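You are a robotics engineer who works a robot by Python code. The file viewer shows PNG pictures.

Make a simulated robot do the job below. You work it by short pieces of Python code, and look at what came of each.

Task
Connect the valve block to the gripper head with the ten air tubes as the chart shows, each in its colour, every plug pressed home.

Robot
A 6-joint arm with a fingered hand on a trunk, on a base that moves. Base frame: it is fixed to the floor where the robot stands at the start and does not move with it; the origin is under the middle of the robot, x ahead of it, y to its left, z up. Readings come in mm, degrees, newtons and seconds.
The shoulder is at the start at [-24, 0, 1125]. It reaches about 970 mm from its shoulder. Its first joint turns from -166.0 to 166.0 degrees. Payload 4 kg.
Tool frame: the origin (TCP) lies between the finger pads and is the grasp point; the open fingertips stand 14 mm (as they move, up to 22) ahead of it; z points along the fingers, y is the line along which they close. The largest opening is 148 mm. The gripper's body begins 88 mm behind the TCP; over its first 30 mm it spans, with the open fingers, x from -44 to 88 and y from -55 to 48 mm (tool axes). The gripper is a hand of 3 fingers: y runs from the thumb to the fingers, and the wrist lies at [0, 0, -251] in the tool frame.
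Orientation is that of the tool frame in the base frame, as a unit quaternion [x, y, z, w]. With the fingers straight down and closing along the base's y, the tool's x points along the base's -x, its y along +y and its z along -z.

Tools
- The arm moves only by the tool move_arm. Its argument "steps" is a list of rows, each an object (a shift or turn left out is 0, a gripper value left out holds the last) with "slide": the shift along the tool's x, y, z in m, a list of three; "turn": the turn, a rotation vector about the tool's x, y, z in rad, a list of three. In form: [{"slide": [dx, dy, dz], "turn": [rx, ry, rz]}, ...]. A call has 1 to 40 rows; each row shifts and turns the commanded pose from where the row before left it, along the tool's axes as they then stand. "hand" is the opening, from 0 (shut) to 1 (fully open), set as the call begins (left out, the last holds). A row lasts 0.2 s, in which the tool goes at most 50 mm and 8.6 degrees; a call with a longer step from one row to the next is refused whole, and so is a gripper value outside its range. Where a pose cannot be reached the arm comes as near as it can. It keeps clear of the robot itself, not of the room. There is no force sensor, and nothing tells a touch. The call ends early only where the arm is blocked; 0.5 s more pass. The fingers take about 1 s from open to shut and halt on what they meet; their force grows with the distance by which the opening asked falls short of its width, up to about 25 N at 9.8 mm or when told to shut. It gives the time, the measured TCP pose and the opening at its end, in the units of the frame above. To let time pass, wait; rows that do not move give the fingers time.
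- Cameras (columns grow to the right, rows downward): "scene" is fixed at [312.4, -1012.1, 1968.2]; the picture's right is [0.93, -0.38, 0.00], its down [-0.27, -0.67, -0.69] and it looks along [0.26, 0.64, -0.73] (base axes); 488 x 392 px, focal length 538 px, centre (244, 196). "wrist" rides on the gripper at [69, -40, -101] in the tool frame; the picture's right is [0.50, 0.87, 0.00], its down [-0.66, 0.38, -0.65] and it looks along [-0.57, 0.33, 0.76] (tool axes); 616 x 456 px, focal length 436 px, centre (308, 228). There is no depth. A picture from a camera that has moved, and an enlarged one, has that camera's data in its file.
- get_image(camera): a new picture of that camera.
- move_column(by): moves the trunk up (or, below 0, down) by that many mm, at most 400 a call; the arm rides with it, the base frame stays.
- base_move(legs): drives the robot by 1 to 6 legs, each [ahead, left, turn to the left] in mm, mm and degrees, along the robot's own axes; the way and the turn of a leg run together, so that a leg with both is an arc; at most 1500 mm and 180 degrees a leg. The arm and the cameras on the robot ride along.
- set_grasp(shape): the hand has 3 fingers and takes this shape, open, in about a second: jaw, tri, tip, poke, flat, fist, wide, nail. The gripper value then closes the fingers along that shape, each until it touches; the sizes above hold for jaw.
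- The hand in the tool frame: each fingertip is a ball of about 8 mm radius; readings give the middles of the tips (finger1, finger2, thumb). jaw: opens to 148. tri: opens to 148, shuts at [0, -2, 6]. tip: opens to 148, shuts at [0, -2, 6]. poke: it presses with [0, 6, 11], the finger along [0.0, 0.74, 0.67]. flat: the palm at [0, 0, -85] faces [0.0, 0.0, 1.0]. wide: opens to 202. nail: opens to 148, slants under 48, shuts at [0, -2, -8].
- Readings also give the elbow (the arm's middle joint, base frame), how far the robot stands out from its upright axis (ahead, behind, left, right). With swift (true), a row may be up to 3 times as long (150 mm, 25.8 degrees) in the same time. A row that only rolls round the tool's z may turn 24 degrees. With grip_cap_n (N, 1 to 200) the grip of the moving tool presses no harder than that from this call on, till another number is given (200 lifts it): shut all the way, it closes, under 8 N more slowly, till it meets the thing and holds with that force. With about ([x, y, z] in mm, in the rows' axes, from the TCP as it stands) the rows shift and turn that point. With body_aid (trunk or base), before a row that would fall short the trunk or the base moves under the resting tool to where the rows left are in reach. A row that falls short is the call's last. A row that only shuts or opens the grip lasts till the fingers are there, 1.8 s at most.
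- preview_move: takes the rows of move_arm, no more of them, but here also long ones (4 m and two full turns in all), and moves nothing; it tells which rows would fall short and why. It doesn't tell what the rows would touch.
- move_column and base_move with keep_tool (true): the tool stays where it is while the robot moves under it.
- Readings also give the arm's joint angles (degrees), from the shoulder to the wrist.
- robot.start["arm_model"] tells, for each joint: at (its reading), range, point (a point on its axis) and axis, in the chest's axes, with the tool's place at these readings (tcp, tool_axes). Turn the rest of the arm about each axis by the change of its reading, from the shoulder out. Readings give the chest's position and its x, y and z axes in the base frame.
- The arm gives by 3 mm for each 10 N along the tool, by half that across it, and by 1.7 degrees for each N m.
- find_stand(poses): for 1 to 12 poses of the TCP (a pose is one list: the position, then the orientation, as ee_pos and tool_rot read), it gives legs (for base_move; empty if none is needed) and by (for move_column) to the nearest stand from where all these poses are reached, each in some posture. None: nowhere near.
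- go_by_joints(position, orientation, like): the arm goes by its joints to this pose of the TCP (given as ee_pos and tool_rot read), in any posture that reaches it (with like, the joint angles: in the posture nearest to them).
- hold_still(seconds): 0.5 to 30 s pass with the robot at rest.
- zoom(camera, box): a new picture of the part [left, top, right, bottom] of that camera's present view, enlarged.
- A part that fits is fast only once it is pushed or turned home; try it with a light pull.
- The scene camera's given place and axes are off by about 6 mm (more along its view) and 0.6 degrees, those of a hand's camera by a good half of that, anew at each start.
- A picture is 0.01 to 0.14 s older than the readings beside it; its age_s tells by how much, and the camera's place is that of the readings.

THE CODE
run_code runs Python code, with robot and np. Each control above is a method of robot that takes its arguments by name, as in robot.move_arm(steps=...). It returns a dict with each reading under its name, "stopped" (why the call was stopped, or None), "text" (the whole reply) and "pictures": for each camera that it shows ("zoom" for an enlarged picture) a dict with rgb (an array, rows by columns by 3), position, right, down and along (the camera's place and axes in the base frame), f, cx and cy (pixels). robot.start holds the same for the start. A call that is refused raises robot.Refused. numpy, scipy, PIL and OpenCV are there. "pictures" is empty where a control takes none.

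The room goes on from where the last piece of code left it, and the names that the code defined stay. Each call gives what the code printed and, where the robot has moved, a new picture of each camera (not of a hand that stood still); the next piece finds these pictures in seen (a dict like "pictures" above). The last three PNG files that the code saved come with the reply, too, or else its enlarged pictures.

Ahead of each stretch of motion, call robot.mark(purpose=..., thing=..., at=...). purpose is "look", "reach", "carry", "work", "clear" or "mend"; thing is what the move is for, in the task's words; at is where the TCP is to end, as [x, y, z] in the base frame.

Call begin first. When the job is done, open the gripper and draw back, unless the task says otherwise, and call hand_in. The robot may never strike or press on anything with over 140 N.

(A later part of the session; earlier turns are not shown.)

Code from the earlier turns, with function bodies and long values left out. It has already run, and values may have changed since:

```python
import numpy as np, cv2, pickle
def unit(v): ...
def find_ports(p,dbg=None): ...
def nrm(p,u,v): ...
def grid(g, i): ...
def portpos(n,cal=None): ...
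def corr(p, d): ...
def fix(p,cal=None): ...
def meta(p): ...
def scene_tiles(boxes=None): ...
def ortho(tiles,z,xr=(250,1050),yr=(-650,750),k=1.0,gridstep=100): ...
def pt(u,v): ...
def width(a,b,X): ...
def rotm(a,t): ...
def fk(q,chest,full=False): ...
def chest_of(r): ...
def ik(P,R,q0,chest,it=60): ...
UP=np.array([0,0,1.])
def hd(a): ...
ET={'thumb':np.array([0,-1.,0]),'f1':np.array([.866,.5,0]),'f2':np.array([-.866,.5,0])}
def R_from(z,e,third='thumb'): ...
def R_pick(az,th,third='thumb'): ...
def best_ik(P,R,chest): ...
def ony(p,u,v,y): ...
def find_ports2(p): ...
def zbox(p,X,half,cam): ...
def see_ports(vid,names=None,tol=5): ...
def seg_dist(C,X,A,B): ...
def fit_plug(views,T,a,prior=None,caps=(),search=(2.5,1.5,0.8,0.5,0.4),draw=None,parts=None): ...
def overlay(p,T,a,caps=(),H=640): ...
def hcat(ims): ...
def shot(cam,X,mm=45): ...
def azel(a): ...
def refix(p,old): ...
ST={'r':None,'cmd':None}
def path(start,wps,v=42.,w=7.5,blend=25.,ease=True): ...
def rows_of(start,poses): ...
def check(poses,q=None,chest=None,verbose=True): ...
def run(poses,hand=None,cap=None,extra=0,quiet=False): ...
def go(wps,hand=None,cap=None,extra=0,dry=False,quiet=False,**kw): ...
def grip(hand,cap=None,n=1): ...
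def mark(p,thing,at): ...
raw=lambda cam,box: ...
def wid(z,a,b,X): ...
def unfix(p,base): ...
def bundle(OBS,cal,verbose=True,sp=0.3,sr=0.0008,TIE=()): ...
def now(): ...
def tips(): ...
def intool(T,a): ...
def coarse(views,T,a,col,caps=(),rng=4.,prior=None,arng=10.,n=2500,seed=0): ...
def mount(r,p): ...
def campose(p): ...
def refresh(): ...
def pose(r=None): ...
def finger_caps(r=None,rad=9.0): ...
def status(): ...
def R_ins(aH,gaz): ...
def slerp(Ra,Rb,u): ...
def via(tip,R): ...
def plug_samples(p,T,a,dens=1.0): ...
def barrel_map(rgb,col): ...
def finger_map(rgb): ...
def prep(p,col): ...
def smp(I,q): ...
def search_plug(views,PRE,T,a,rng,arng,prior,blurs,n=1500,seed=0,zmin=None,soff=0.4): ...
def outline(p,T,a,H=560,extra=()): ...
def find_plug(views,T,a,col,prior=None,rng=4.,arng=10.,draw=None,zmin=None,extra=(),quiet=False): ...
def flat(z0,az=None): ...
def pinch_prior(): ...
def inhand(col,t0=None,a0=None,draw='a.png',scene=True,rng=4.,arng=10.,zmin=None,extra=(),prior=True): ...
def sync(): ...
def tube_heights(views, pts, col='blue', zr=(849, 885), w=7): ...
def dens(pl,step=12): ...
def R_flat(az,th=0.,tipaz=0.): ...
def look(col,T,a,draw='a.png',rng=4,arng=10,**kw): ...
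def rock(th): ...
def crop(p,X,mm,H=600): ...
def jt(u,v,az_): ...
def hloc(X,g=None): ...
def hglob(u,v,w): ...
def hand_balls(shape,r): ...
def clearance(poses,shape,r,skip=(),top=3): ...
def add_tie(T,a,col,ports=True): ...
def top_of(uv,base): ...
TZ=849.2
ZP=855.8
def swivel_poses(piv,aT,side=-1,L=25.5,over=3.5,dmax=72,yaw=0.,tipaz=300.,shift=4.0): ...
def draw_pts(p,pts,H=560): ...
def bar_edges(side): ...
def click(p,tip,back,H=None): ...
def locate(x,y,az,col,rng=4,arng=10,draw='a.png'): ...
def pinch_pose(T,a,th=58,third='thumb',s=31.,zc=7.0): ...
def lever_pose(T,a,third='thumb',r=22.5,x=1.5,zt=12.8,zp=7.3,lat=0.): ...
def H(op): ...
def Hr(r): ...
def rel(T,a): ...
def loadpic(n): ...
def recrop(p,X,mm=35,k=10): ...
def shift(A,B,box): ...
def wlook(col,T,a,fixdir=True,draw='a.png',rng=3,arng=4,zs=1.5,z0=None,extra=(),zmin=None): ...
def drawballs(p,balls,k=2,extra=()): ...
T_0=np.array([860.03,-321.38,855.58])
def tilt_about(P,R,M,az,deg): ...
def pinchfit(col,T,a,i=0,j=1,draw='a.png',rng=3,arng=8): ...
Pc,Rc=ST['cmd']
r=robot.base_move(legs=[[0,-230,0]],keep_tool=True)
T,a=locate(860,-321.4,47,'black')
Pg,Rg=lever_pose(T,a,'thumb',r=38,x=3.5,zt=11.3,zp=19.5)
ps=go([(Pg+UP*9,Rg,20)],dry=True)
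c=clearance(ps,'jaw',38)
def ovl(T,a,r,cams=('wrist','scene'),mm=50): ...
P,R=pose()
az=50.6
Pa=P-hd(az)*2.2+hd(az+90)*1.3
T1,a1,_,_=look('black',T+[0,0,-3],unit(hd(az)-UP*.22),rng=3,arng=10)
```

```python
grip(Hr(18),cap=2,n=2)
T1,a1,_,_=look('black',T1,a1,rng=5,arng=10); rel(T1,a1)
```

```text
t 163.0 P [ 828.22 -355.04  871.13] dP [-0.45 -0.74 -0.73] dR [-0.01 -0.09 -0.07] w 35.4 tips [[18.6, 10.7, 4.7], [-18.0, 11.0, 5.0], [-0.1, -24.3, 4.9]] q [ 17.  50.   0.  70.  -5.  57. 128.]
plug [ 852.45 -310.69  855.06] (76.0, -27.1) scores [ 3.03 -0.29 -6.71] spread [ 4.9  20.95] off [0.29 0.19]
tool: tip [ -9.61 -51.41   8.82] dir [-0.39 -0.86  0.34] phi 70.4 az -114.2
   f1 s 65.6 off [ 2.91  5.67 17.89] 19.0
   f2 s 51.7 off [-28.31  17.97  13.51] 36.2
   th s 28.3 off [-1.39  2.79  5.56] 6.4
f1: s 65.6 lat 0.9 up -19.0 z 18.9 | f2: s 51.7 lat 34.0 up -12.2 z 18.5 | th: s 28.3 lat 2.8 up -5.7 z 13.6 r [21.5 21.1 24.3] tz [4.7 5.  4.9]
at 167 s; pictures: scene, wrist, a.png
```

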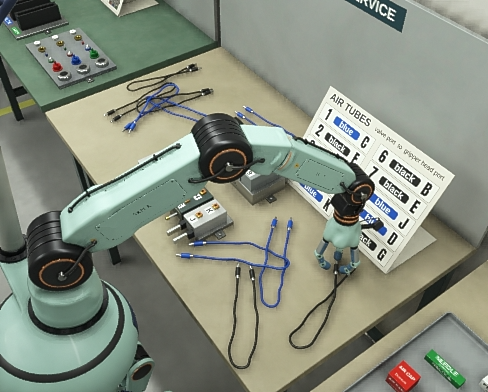

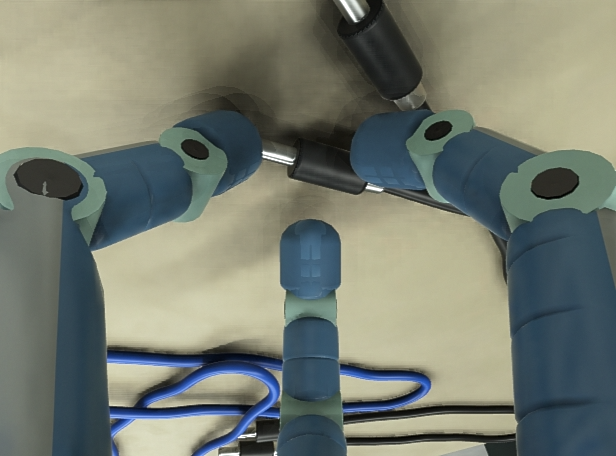

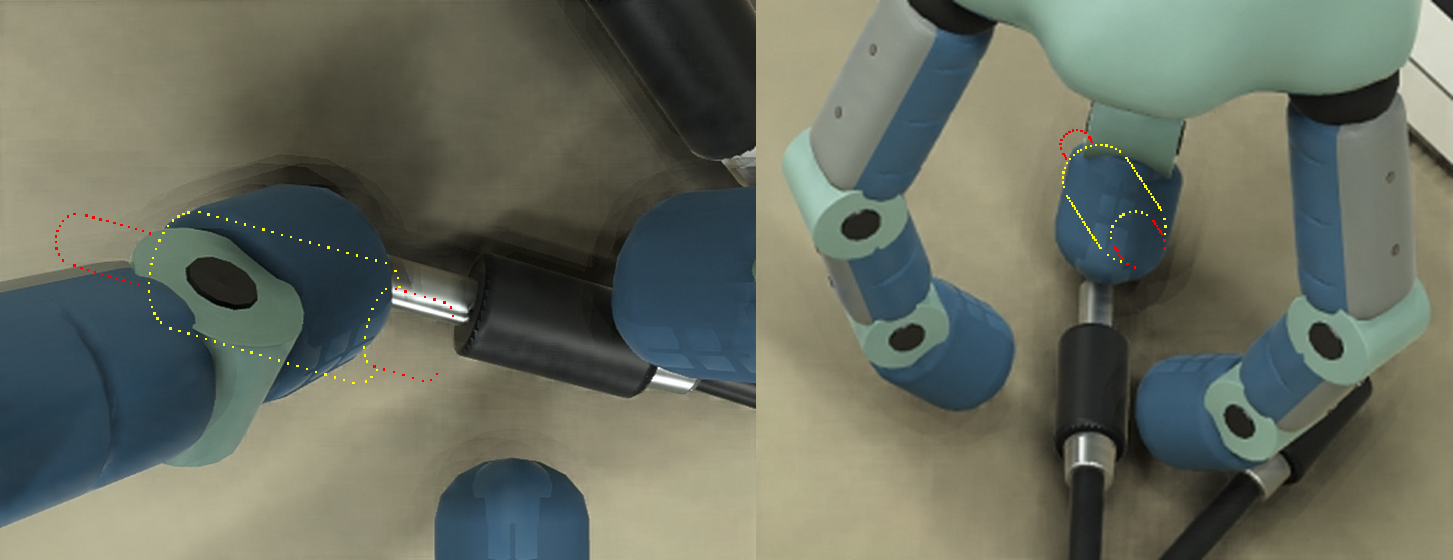

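```python
sync()
T1,a1,_,_=look('black',np.array([843,-340,ZP]),hd(62),rng=6,arng=10,prior=flat(ZP)); rel(T1,a1)
r=robot.hold_still(seconds=0.5); print(r['fingertips'],r['grip_width']); ST['r']=r; sync(); rel(T1,a1)
ovl(T1,a1,np.hypot(*np.array(r['fingertips'])[:,:2].T),mm=35)
```

```text
plug [ 839.99 -341.02  855.39] (59.1, -3.0) scores [20.46 20.3  20.3 ] spread [0.09 0.01] off [ 0.77 -0.15]
tool: tip [  0.1  -20.36  12.98] dir [-0.15 -0.98 -0.09] phi 95.1 az -98.7
   f1 s 32.6 off [ 13.56  -1.07 -11.19] 17.6
   f2 s 27.4 off [-22.25   4.37 -10.43] 25.0
   th s -4.6 off [ 0.5   0.62 -7.67] 7.7
f1: s 32.6 lat -13.8 up 11.0 z 18.9 | f2: s 27.4 lat 22.4 up 10.9 z 18.5 | th: s -4.6 lat -0.5 up 7.7 z 13.6 r [21.5 21.1 24.3] tz [4.7 5.  4.9]
[[18.6, 10.7, 4.7], [-18.0, 11.0, 5.0], [-0.1, -24.3, 4.9]] 35.4
f1: s 32.6 lat -13.8 up 11.0 z 18.9 | f2: s 27.4 lat 22.4 up 10.9 z 18.5 | th: s -4.6 lat -0.5 up 7.7 z 13.6 r [21.5 21.1 24.3] tz [4.7 5.  4.9]
at 178 s; pictures: scene, wrist, a.png, b.png
```

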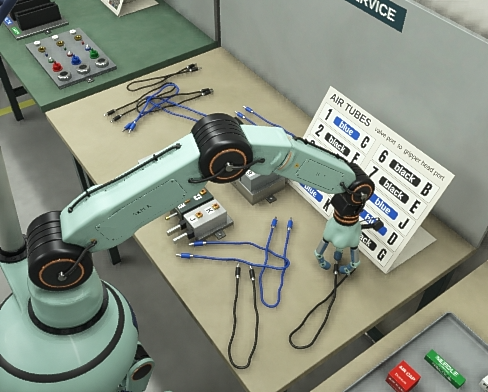

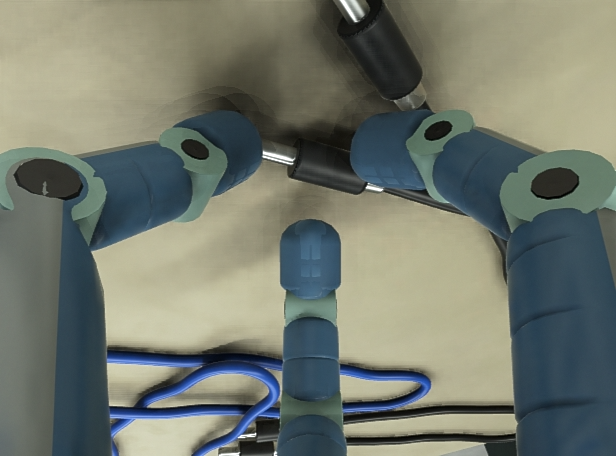

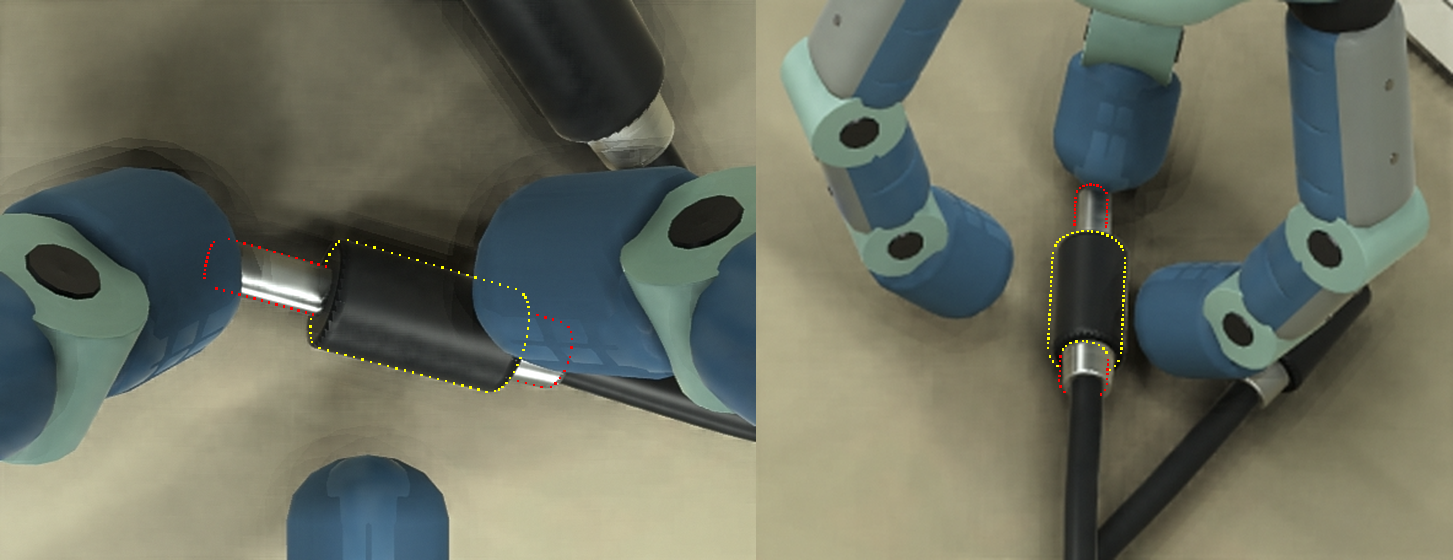

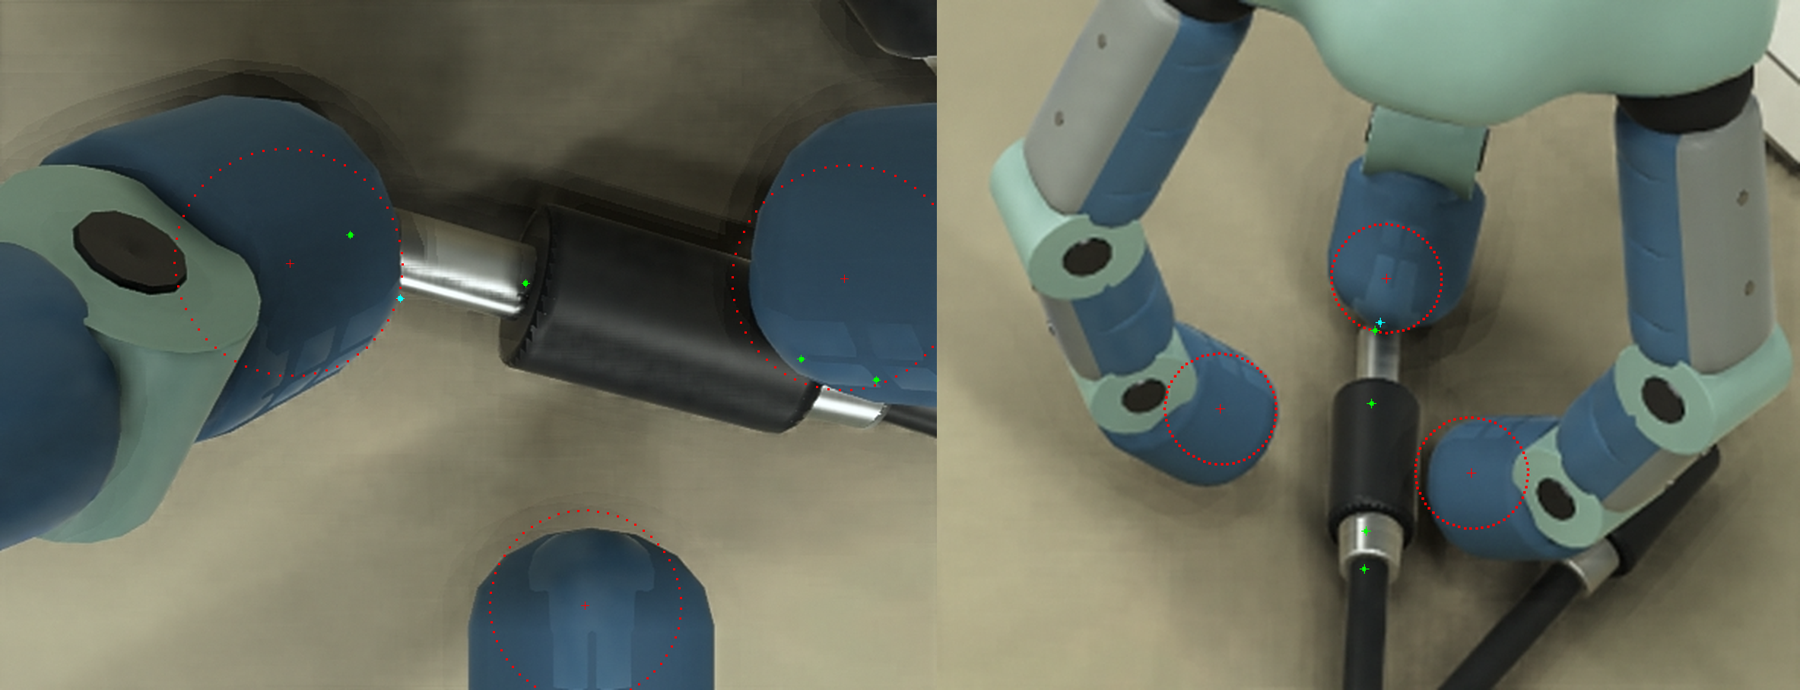

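```python
mark('mend','black air tube plug',T1+[0,0,50])
Pc,Rc=ST['cmd']
Pn=Pc+UP*35-hd(55)*25; Rn=R_pick(55,7.6)
print(clearance([(Pn,Rn)],'jaw',82))
go([(Pc+UP*10,Rc,12),(Pn,Rn,25)],hand=Hr(30),cap=200)
r=robot.set_grasp(shape='nail'); ST['r']=r; sync()
T,a=locate(845,-335,57,'black',rng=8)
```

```text
[('chart', (61.7, 'th0', 0)), ('vtab', (224.4, 'th0', 0)), ('tabR', (231.8, 'f21', 0))]
rows 5 ik err 0.03 end [ 25.  41.   0.  84.  14.  47. 104.] min [ 17.  41.   0.  70.  -5.  47. 104.] max [ 25.  50.   0.  84.  14.  57. 128.] step 10.0
t 179.8 P [ 814.66 -378.04  906.15] dP [ 0.78 -2.52  0.01] dR [-0.29  0.03  0.17] w 44.4 tips [[26.3, 13.9, 6.1], [-25.4, 15.0, 5.9], [-0.6, -30.5, 6.8]] q [ 25.  41.   0.  83.  14.  47. 104.]
plug [ 849.52 -343.35  855.62] (52.9, -0.5) scores [41.24 41.24 41.21] spread [0.07 0.05] off [-0.  0.]
at 181 s; pictures: scene, wrist, a.png
```

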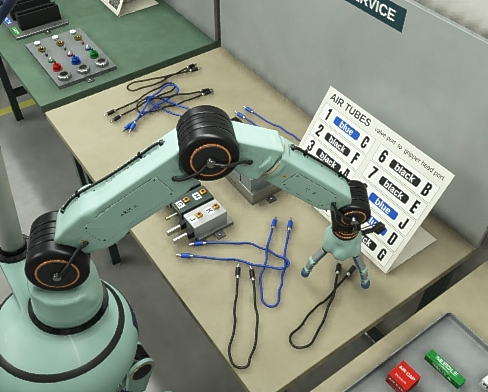

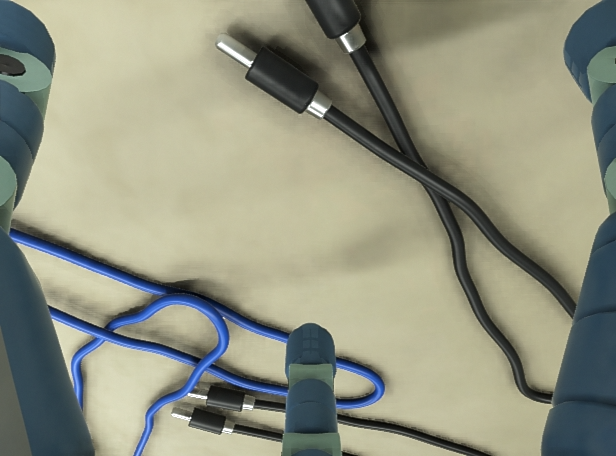

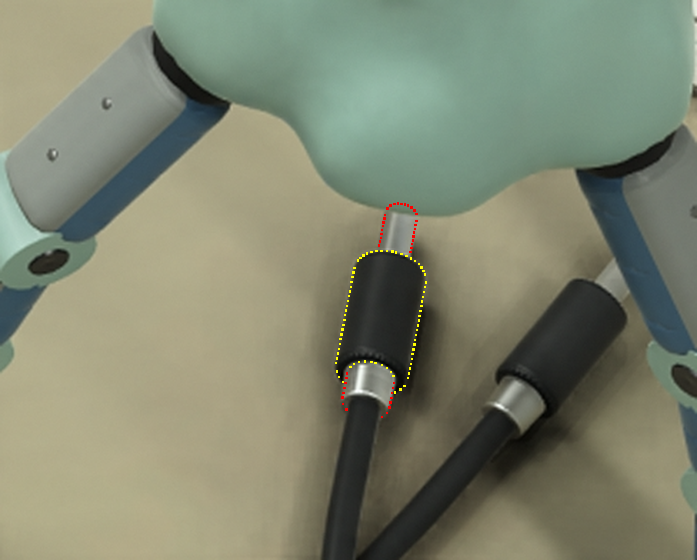

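```python
src='''
def lever_pose(T,a,third='thumb',r=17.5,x=5.5,zt=11.8,zp=8.0,lat=0.,tz=-8.):
    az=azel(a)[0]; th=np.degrees(np.arcsin((zt-zp)/(1.5*r))); R=R_pick(az,th,third)
    X=np.array([T[0],T[1],TZ+zt])-hd(az)*x+hd(az+90)*lat
    return X-R@(unit(ET[third])*r+[0,0,tz]),R
def ovl(T,a,cams=('wrist','scene'),mm=42,name='b.png'):
    P,R=pose(); X=tips()
    balls=[(t,8,(255,0,0)) for t in X]+[(T-a*s_,.1,(0,255,0)) for s_ in (0,14,38,45)]
    o=hcat([drawballs(shot(c,X.mean(0),mm),balls,2) for c in cams]); o.resize((int(o.width*690/o.height),690)).save(name)
'''
open('lib19.py','w').write(src); exec(src)
az=azel(a)[0]
P1,R1=lever_pose(T,a)
C=T-a*33+hd(az+90)*16; a2=hd(az+12); P2,R2=lever_pose(C+a2*33,a2)
mark('reach','black air tube plug',P2)
go([(P1+UP*30,R1,8)],hand=Hr(17.5),quiet=True)
go([(P1+UP*7.5,R1,12),(P2+UP*7.5,R2,8)])
T1,a1,_,_=look('black',C+a2*33,a2,rng=5,arng=10,prior=flat(ZP)); rel(T1,a1); ovl(T1,a1)
```

```text
rows 6 ik err 0.05 end [23. 46.  0. 82. 16. 44. 94.] min [23. 45.  0. 79. 15. 44. 94.] max [ 24.  47.   0.  82.  16.  46. 107.] step 4.0
t 184.7 P [ 820.71 -347.75  857.81] dP [-0.94  1.99 -0.24] dR [ 0.24  0.16 -0.24] w 19.1 tips [[15.3, 8.9, -7.4], [-14.8, 9.5, -9.2], [0.1, -18.2, -8.2]] q [23. 46.  0. 82. 16. 44. 95.]
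plug [ 836.45 -328.85  856.23] (57.9, -0.8) scores [-14.86 -14.88 -14.89] spread [0.15 0.14] off [ 1.   -0.49]
tool: tip [  6.15 -23.33   5.05] dir [ 0.12 -0.98  0.16] phi 80.8 az -83.2
   f1 s 32.5 off [12.98  0.38 -7.27] 14.9
   f2 s 36.9 off [-16.6   -3.35  -8.36] 18.9
   th s 7.8 off [ -5.12  -2.57 -12.  ] 13.3
f1: s 32.5 lat -13.1 up 7.1 z 14.6 | f2: s 36.9 lat 16.7 up 8.8 z 16.4 | th: s 7.8 lat 5.1 up 12.3 z 19.4 r [17.7 17.6 18.2] tz [-7.4 -9.2 -8.2]
at 185 s; pictures: scene, wrist, a.png, b.png
```

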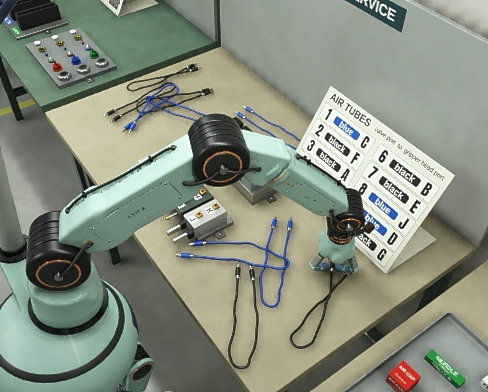

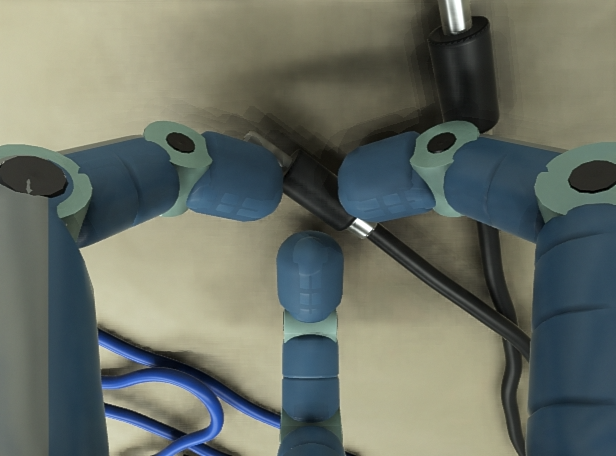

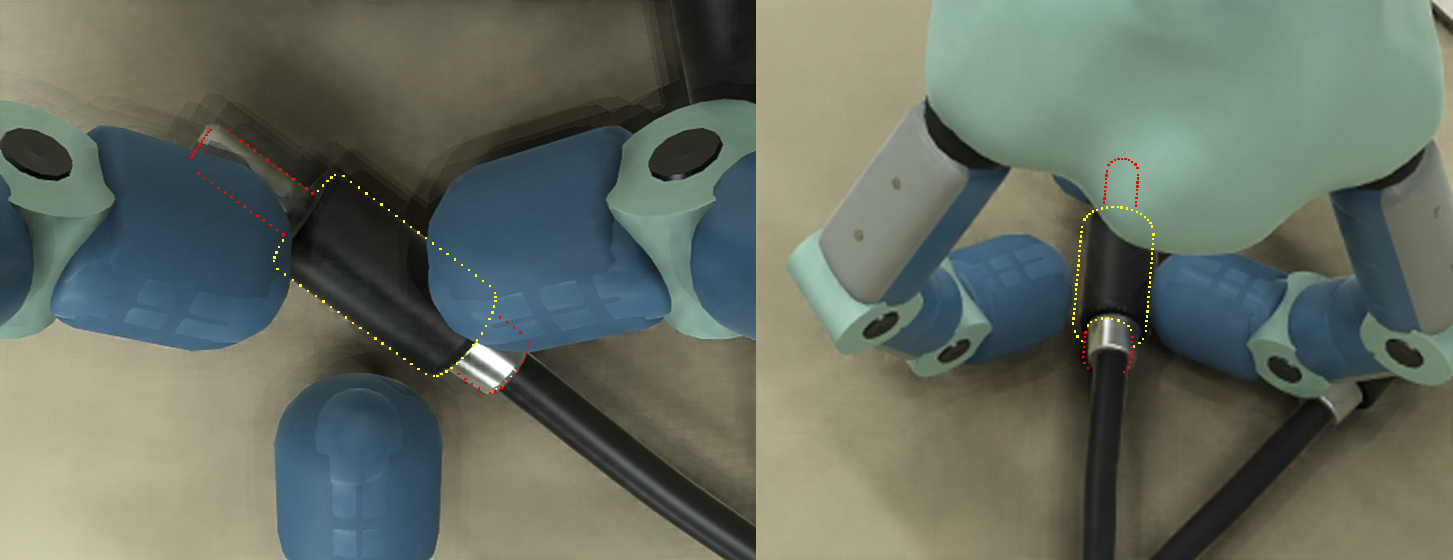

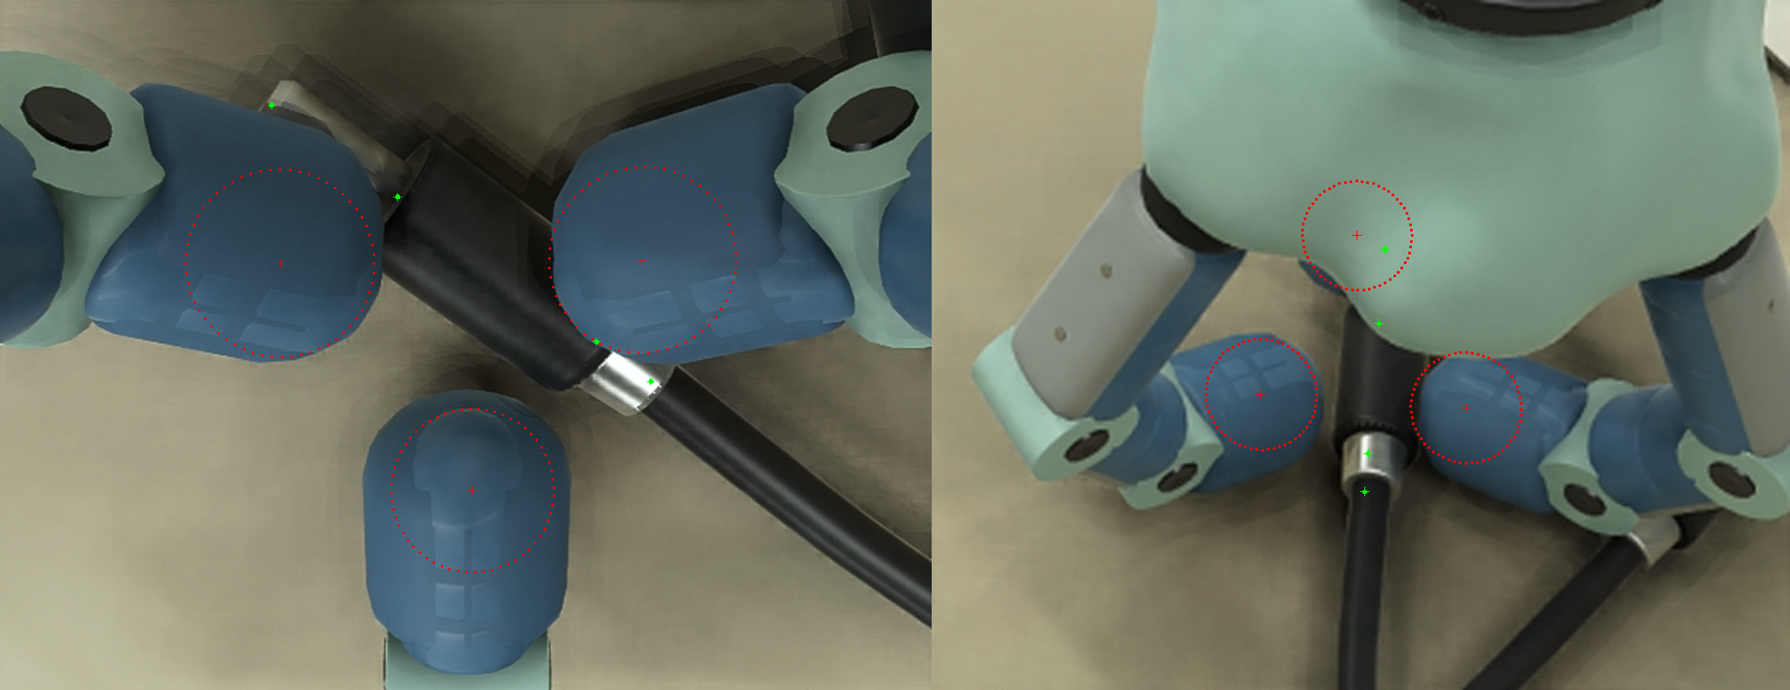

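```python
sync()
Pg,Rg=lever_pose(T1,hd(58.3),x=5.5,lat=1.7,zt=11.8,zp=8.0)
dz=T1[2]-22*a1[2]-ZP
run([(Pg+UP*7.5,Rg),(Pg+UP*4,Rg),(Pg+UP*(-1.0),Rg)],extra=1)
T1,a1,_,_=look('black',T1+[0,0,-3]+hd(148)*1.4,unit(hd(58.3)-UP*.22),rng=3,arng=10); rel(T1,a1); ovl(T1,a1)
```

```text
t 185.9 P [ 825.38 -347.92  854.18] dP [ 1.76 -1.53  4.63] dR [ 0.19 -0.11  0.26] w 20.5 tips [[14.2, 8.4, -8.8], [-14.8, 9.5, -9.2], [0.3, -16.2, -9.0]] q [ 23.  46.   0.  82.  16.  43. 101.]
plug [ 839.81 -330.53  855.13] (56.7, -3.1) scores [-10.81 -10.97 -10.97] spread [0.13 0.38] off [-0.71 -0.69]
tool: tip [  3.24 -22.25   2.38] dir [ 0.03 -0.98  0.2 ] phi 78.4 az -88.1
   f1 s 31.9 off [12.   -0.58 -4.77] 12.9
   f2 s 34.0 off [-16.93  -1.54  -4.75] 17.7
   th s 8.3 off [-2.67 -2.08 -9.71] 10.3
f1: s 31.9 lat -12.0 up 4.8 z 12.4 | f2: s 34.0 lat 17.0 up 4.9 z 12.7 | th: s 8.3 lat 2.7 up 9.9 z 16.3 r [16.5 17.6 16.2] tz [-8.8 -9.2 -9. ]
at 186 s; pictures: scene, wrist, a.png, b.png
```

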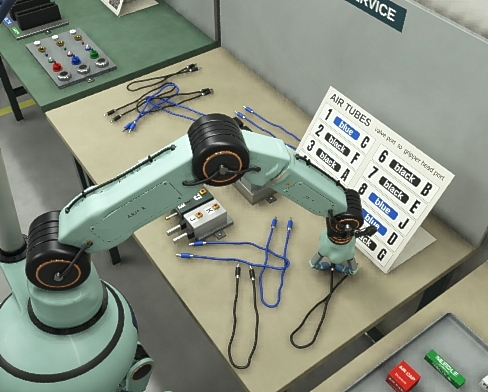

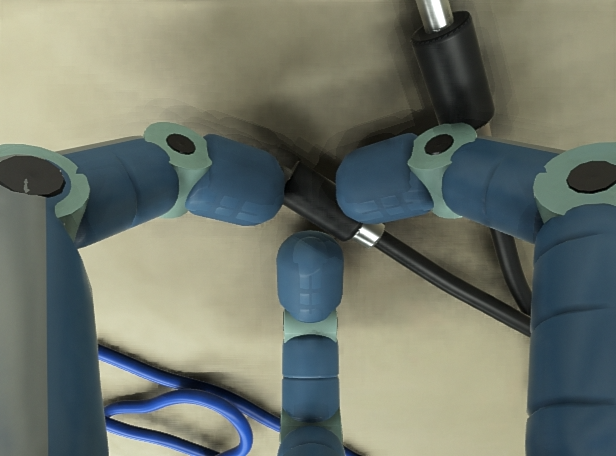

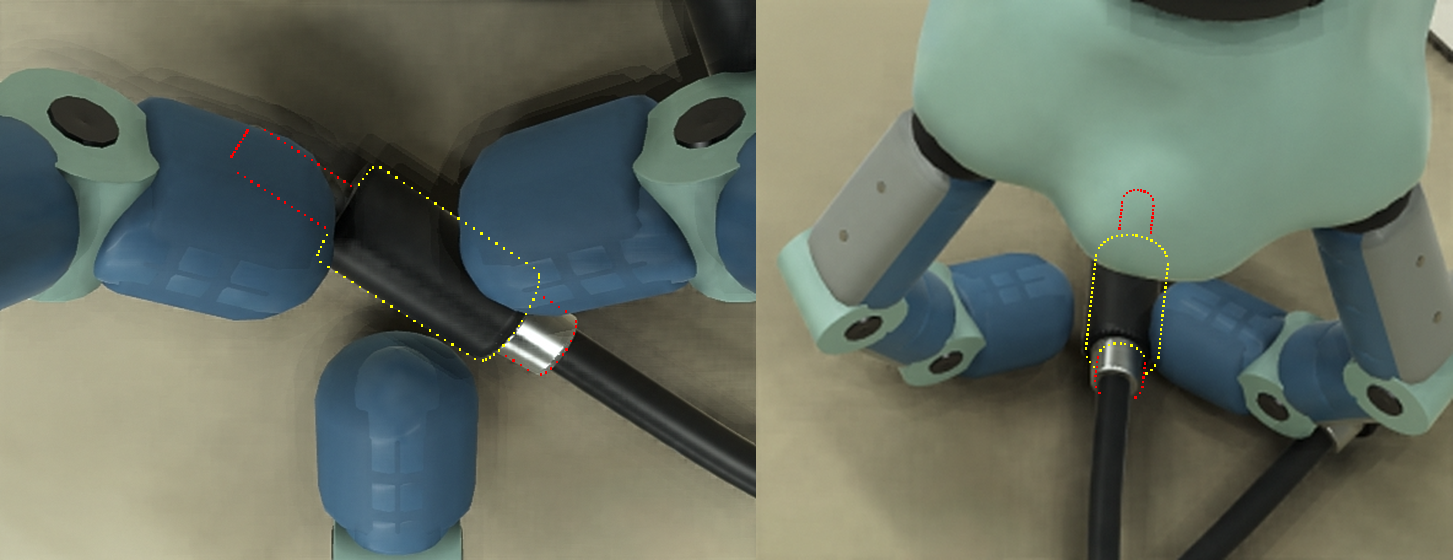

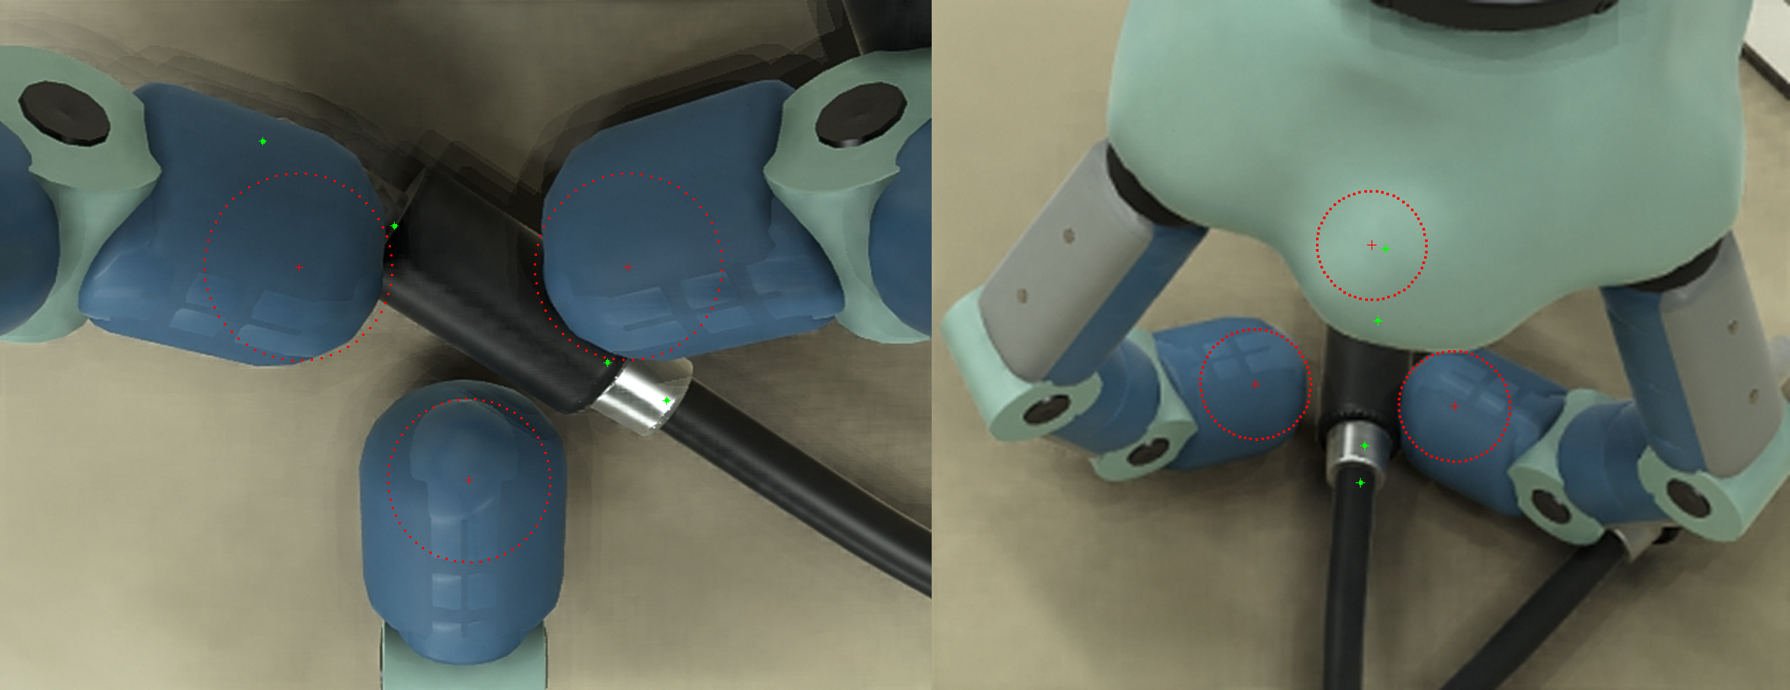

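```python
Pc,Rc=ST['cmd']; L=hd(147); F=hd(57)
mark('mend','black air tube plug',Pc)
go([(Pc+UP*7,Rc,7),(Pc+UP*7+L*13,Rc,8),(Pc+UP*8+L*3+F*3,Rc,8)],hand=Hr(19.2))
T1,a1,_,_=look('black',T1+L*4,hd(60),rng=5,arng=10,prior=flat(ZP)); rel(T1,a1); ovl(T1,a1)
```

```text
rows 6 ik err 0.06 end [ 22.  46.   0.  83.  16.  42. 102.] min [ 22.  45.   0.  82.  16.  41. 101.] max [ 23.  47.   0.  84.  16.  43. 102.] step 1.0
t 187.7 P [ 822.33 -343.94  857.56] dP [-0.42 -1.71  0.01] dR [ 0.21 -0.14  0.25] w 22.0 tips [[16.7, 10.6, -7.3], [-17.3, 10.0, -8.5], [-0.1, -19.4, -7.6]] q [ 22.  46.   0.  82.  16.  42. 101.]
plug [ 837.63 -327.1   856.19] (52.9, -0.2) scores [-12.36 -12.36 -12.38] spread [0.04 0.11] off [ 0.11 -0.64]
tool: tip [  4.26 -21.89   4.69] dir [ 0.1  -0.98  0.15] phi 81.2 az -84.3
   f1 s 32.6 off [15.62  0.46 -7.04] 17.1
   f2 s 35.5 off [-18.09  -3.    -7.79] 19.9
   th s 4.7 off [ -3.9   -2.18 -11.57] 12.4
f1: s 32.6 lat -15.7 up 6.9 z 14.0 | f2: s 35.5 lat 18.2 up 8.2 z 15.3 | th: s 4.7 lat 3.9 up 11.8 z 18.8 r [19.8 20.  19.4] tz [-7.3 -8.5 -7.6]
at 188 s; pictures: scene, wrist, a.png, b.png
```

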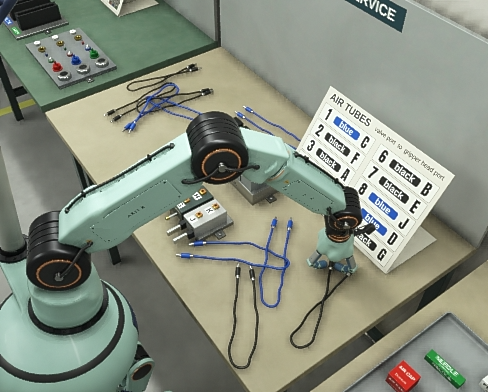

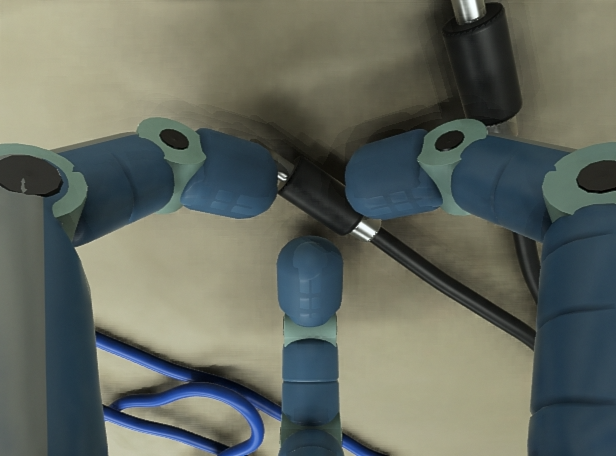

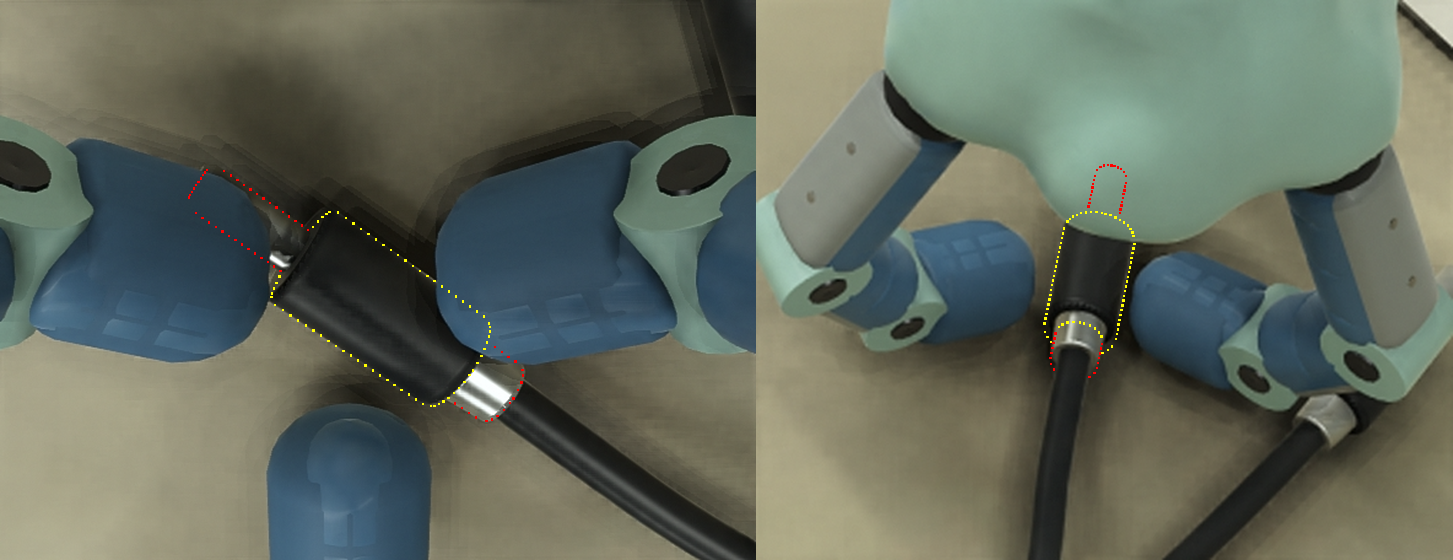

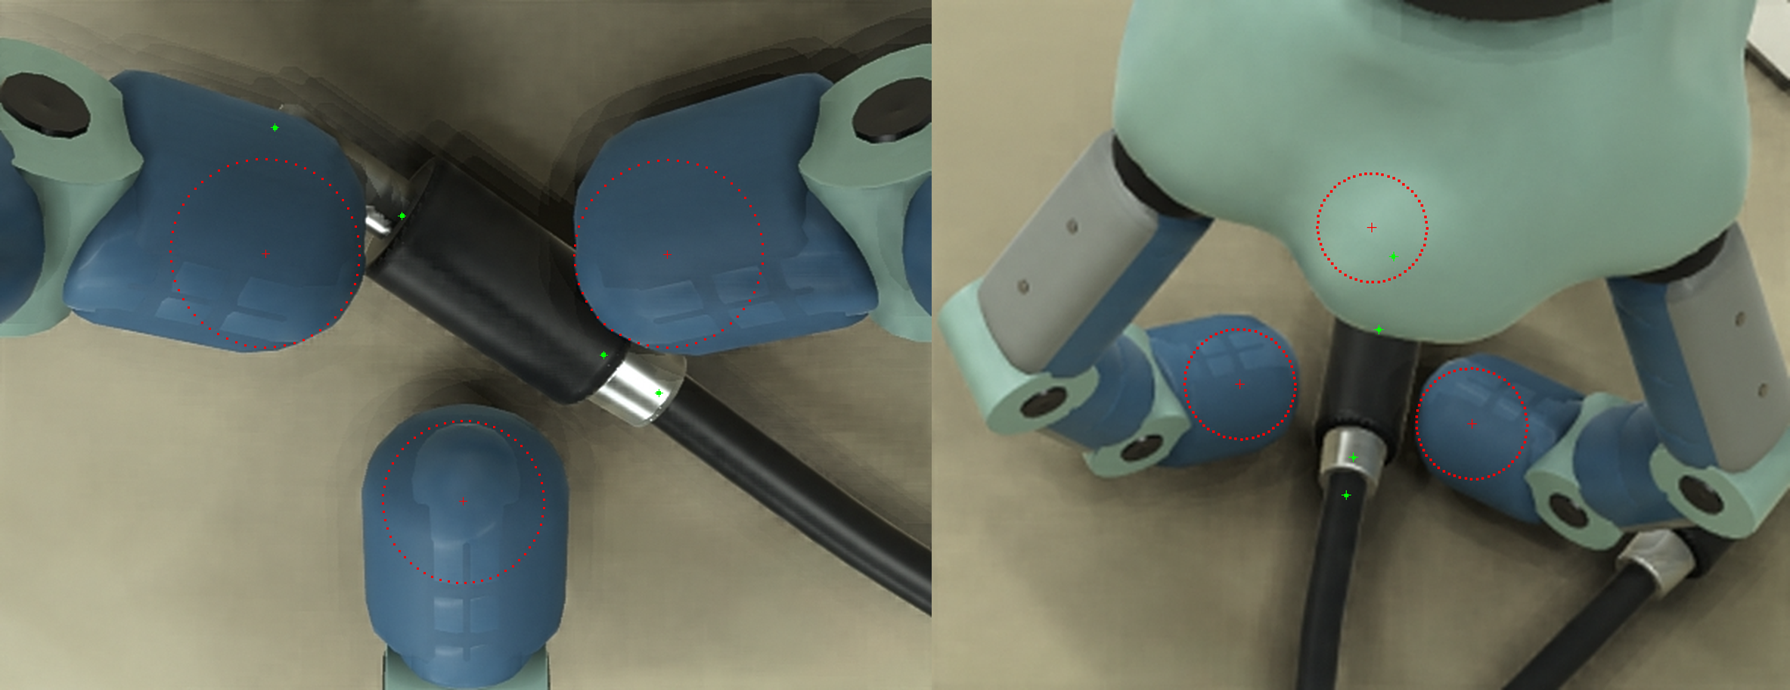

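```python
sync()
Pg,Rg=lever_pose(T1,hd(53.2),r=19.6,x=4.0,lat=0.6,zt=11.8,zp=8.0)
mark('reach','black air tube plug',Pg)
run([(Pg+UP*7,Rg),(Pg+UP*3.5,Rg),(Pg+UP*(-0.7),Rg)],extra=1)
T1,a1,_,_=look('black',T1+[0,0,-3],unit(hd(53.2)-UP*.22),rng=3,arng=10); rel(T1,a1); ovl(T1,a1)
```

```text
t 188.9 P [ 825.77 -343.44  852.3 ] dP [2.05 1.25 2.47] dR [-0.11 -0.43  0.03] w 24.5 tips [[16.7, 10.6, -7.3], [-17.3, 10.0, -8.5], [0.7, -18.8, -9.6]] q [ 22.  46.   0.  83.  14.  41. 108.]
plug [ 840.26 -327.59  852.92] (51.7, -12.5) scores [-5.85 -5.94 -6.09] spread [0.04 0.02] off [-0.44 -0.59]
tool: tip [  2.12 -21.26   2.23] dir [ 0.02 -0.94  0.34] phi 69.9 az -88.5
   f1 s 32.8 off [15.38  1.05  1.77] 15.5
   f2 s 33.5 off [-18.61  -0.18   0.81] 18.6
   th s 6.4 off [-1.26 -3.56 -9.62] 10.3
f1: s 32.8 lat -15.4 up -1.8 z 9.1 | f2: s 33.5 lat 18.6 up -0.9 z 10.1 | th: s 6.4 lat 1.4 up 10.2 z 15.1 r [19.8 20.  18.8] tz [-7.3 -8.5 -9.6]
at 189 s; pictures: scene, wrist, a.png, b.png
```

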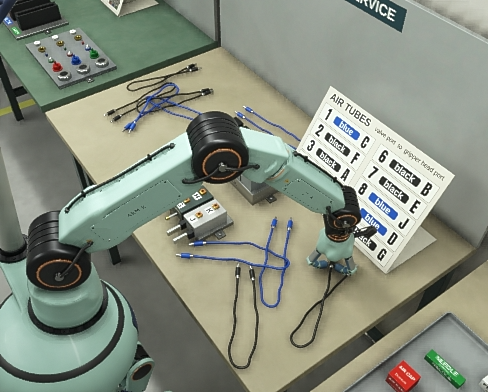

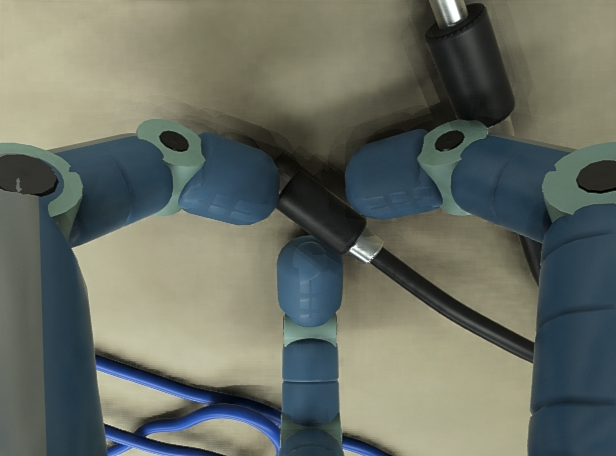

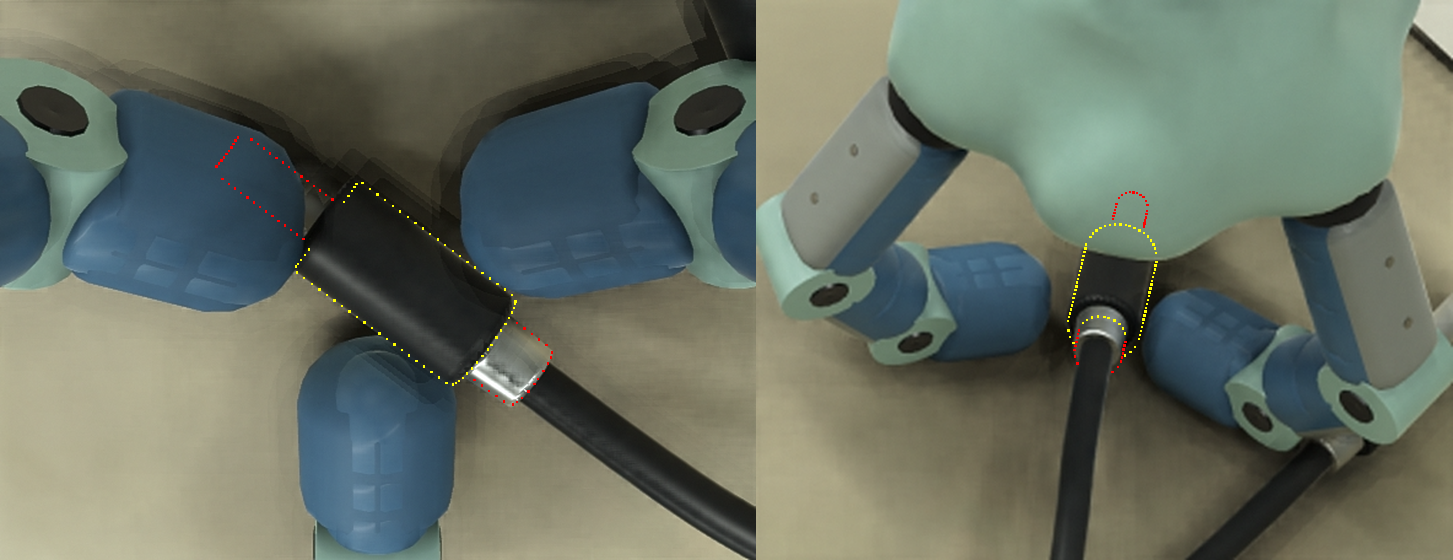

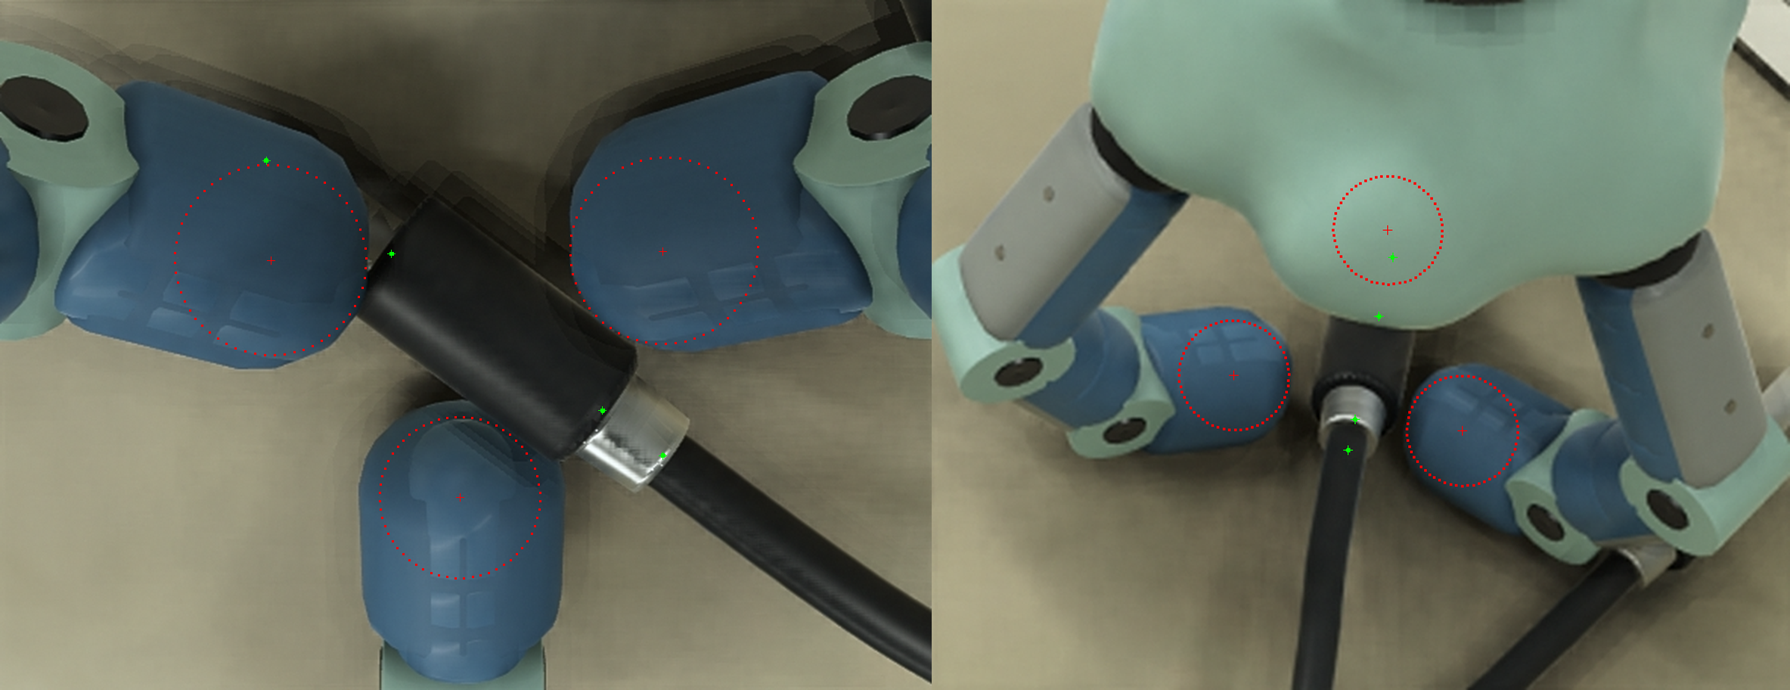

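```python
az=52.5
Pc,Rc=ST['cmd']; M=Pc+Rc@[0,-19,-8]
run([tilt_about(Pc,Rc,M,az,4.5)],extra=1)
rel(T1,a1)
grip(H(11),cap=5,n=1)
T1,a1=pinchfit('black',T1,a1); rel(T1,a1); ovl(T1,a1)
```

```text
t 189.7 P [ 826.03 -342.74  852.7 ] dP [1.78 1.26 4.23] dR [-0.03 -0.12 -0.1 ] w 23.5 tips [[16.3, 9.4, -8.0], [-17.3, 10.0, -8.5], [-0.4, -18.2, -8.6]] q [ 23.  46.   0.  84.  22.  39. 101.]
f1: s 31.7 lat -14.8 up -1.2 z 9.4 | f2: s 33.2 lat 18.8 up -1.3 z 9.7 | th: s 7.2 lat 2.6 up 10.7 z 15.7 r [18.8 20.  18.2] tz [-8.  -8.5 -8.6]
t 191.5 P [ 827.15 -342.43  851.39] dP [2.89 1.56 2.92] dR [-0.12 -0.   -0.16] w 17.7 tips [[13.4, 7.5, -6.9], [-12.9, 7.0, -8.3], [0.0, -16.2, -8.8]] q [ 23.  46.   0.  84.  22.  39. 101.]
plug [ 834.9 -329.   848.6] (57.7, -20.9) scores [-9.79 -9.8  -9.85] spread [0.01 0.12] off [-0. -0.]
pinch s 25.7 h 0.5 gap 26.3 phi 57.3 tip [ -1.89 -14.49   5.87]
f1: s 26.5 lat -13.3 up -1.5 z 7.4 | f2: s 24.8 lat 12.9 up 0.6 z 8.8 | th: s 6.6 lat -1.7 up 13.2 z 14.1 r [15.4 14.7 16.2] tz [-6.9 -8.3 -8.8]
at 192 s; pictures: scene, wrist, a.png, b.png
```

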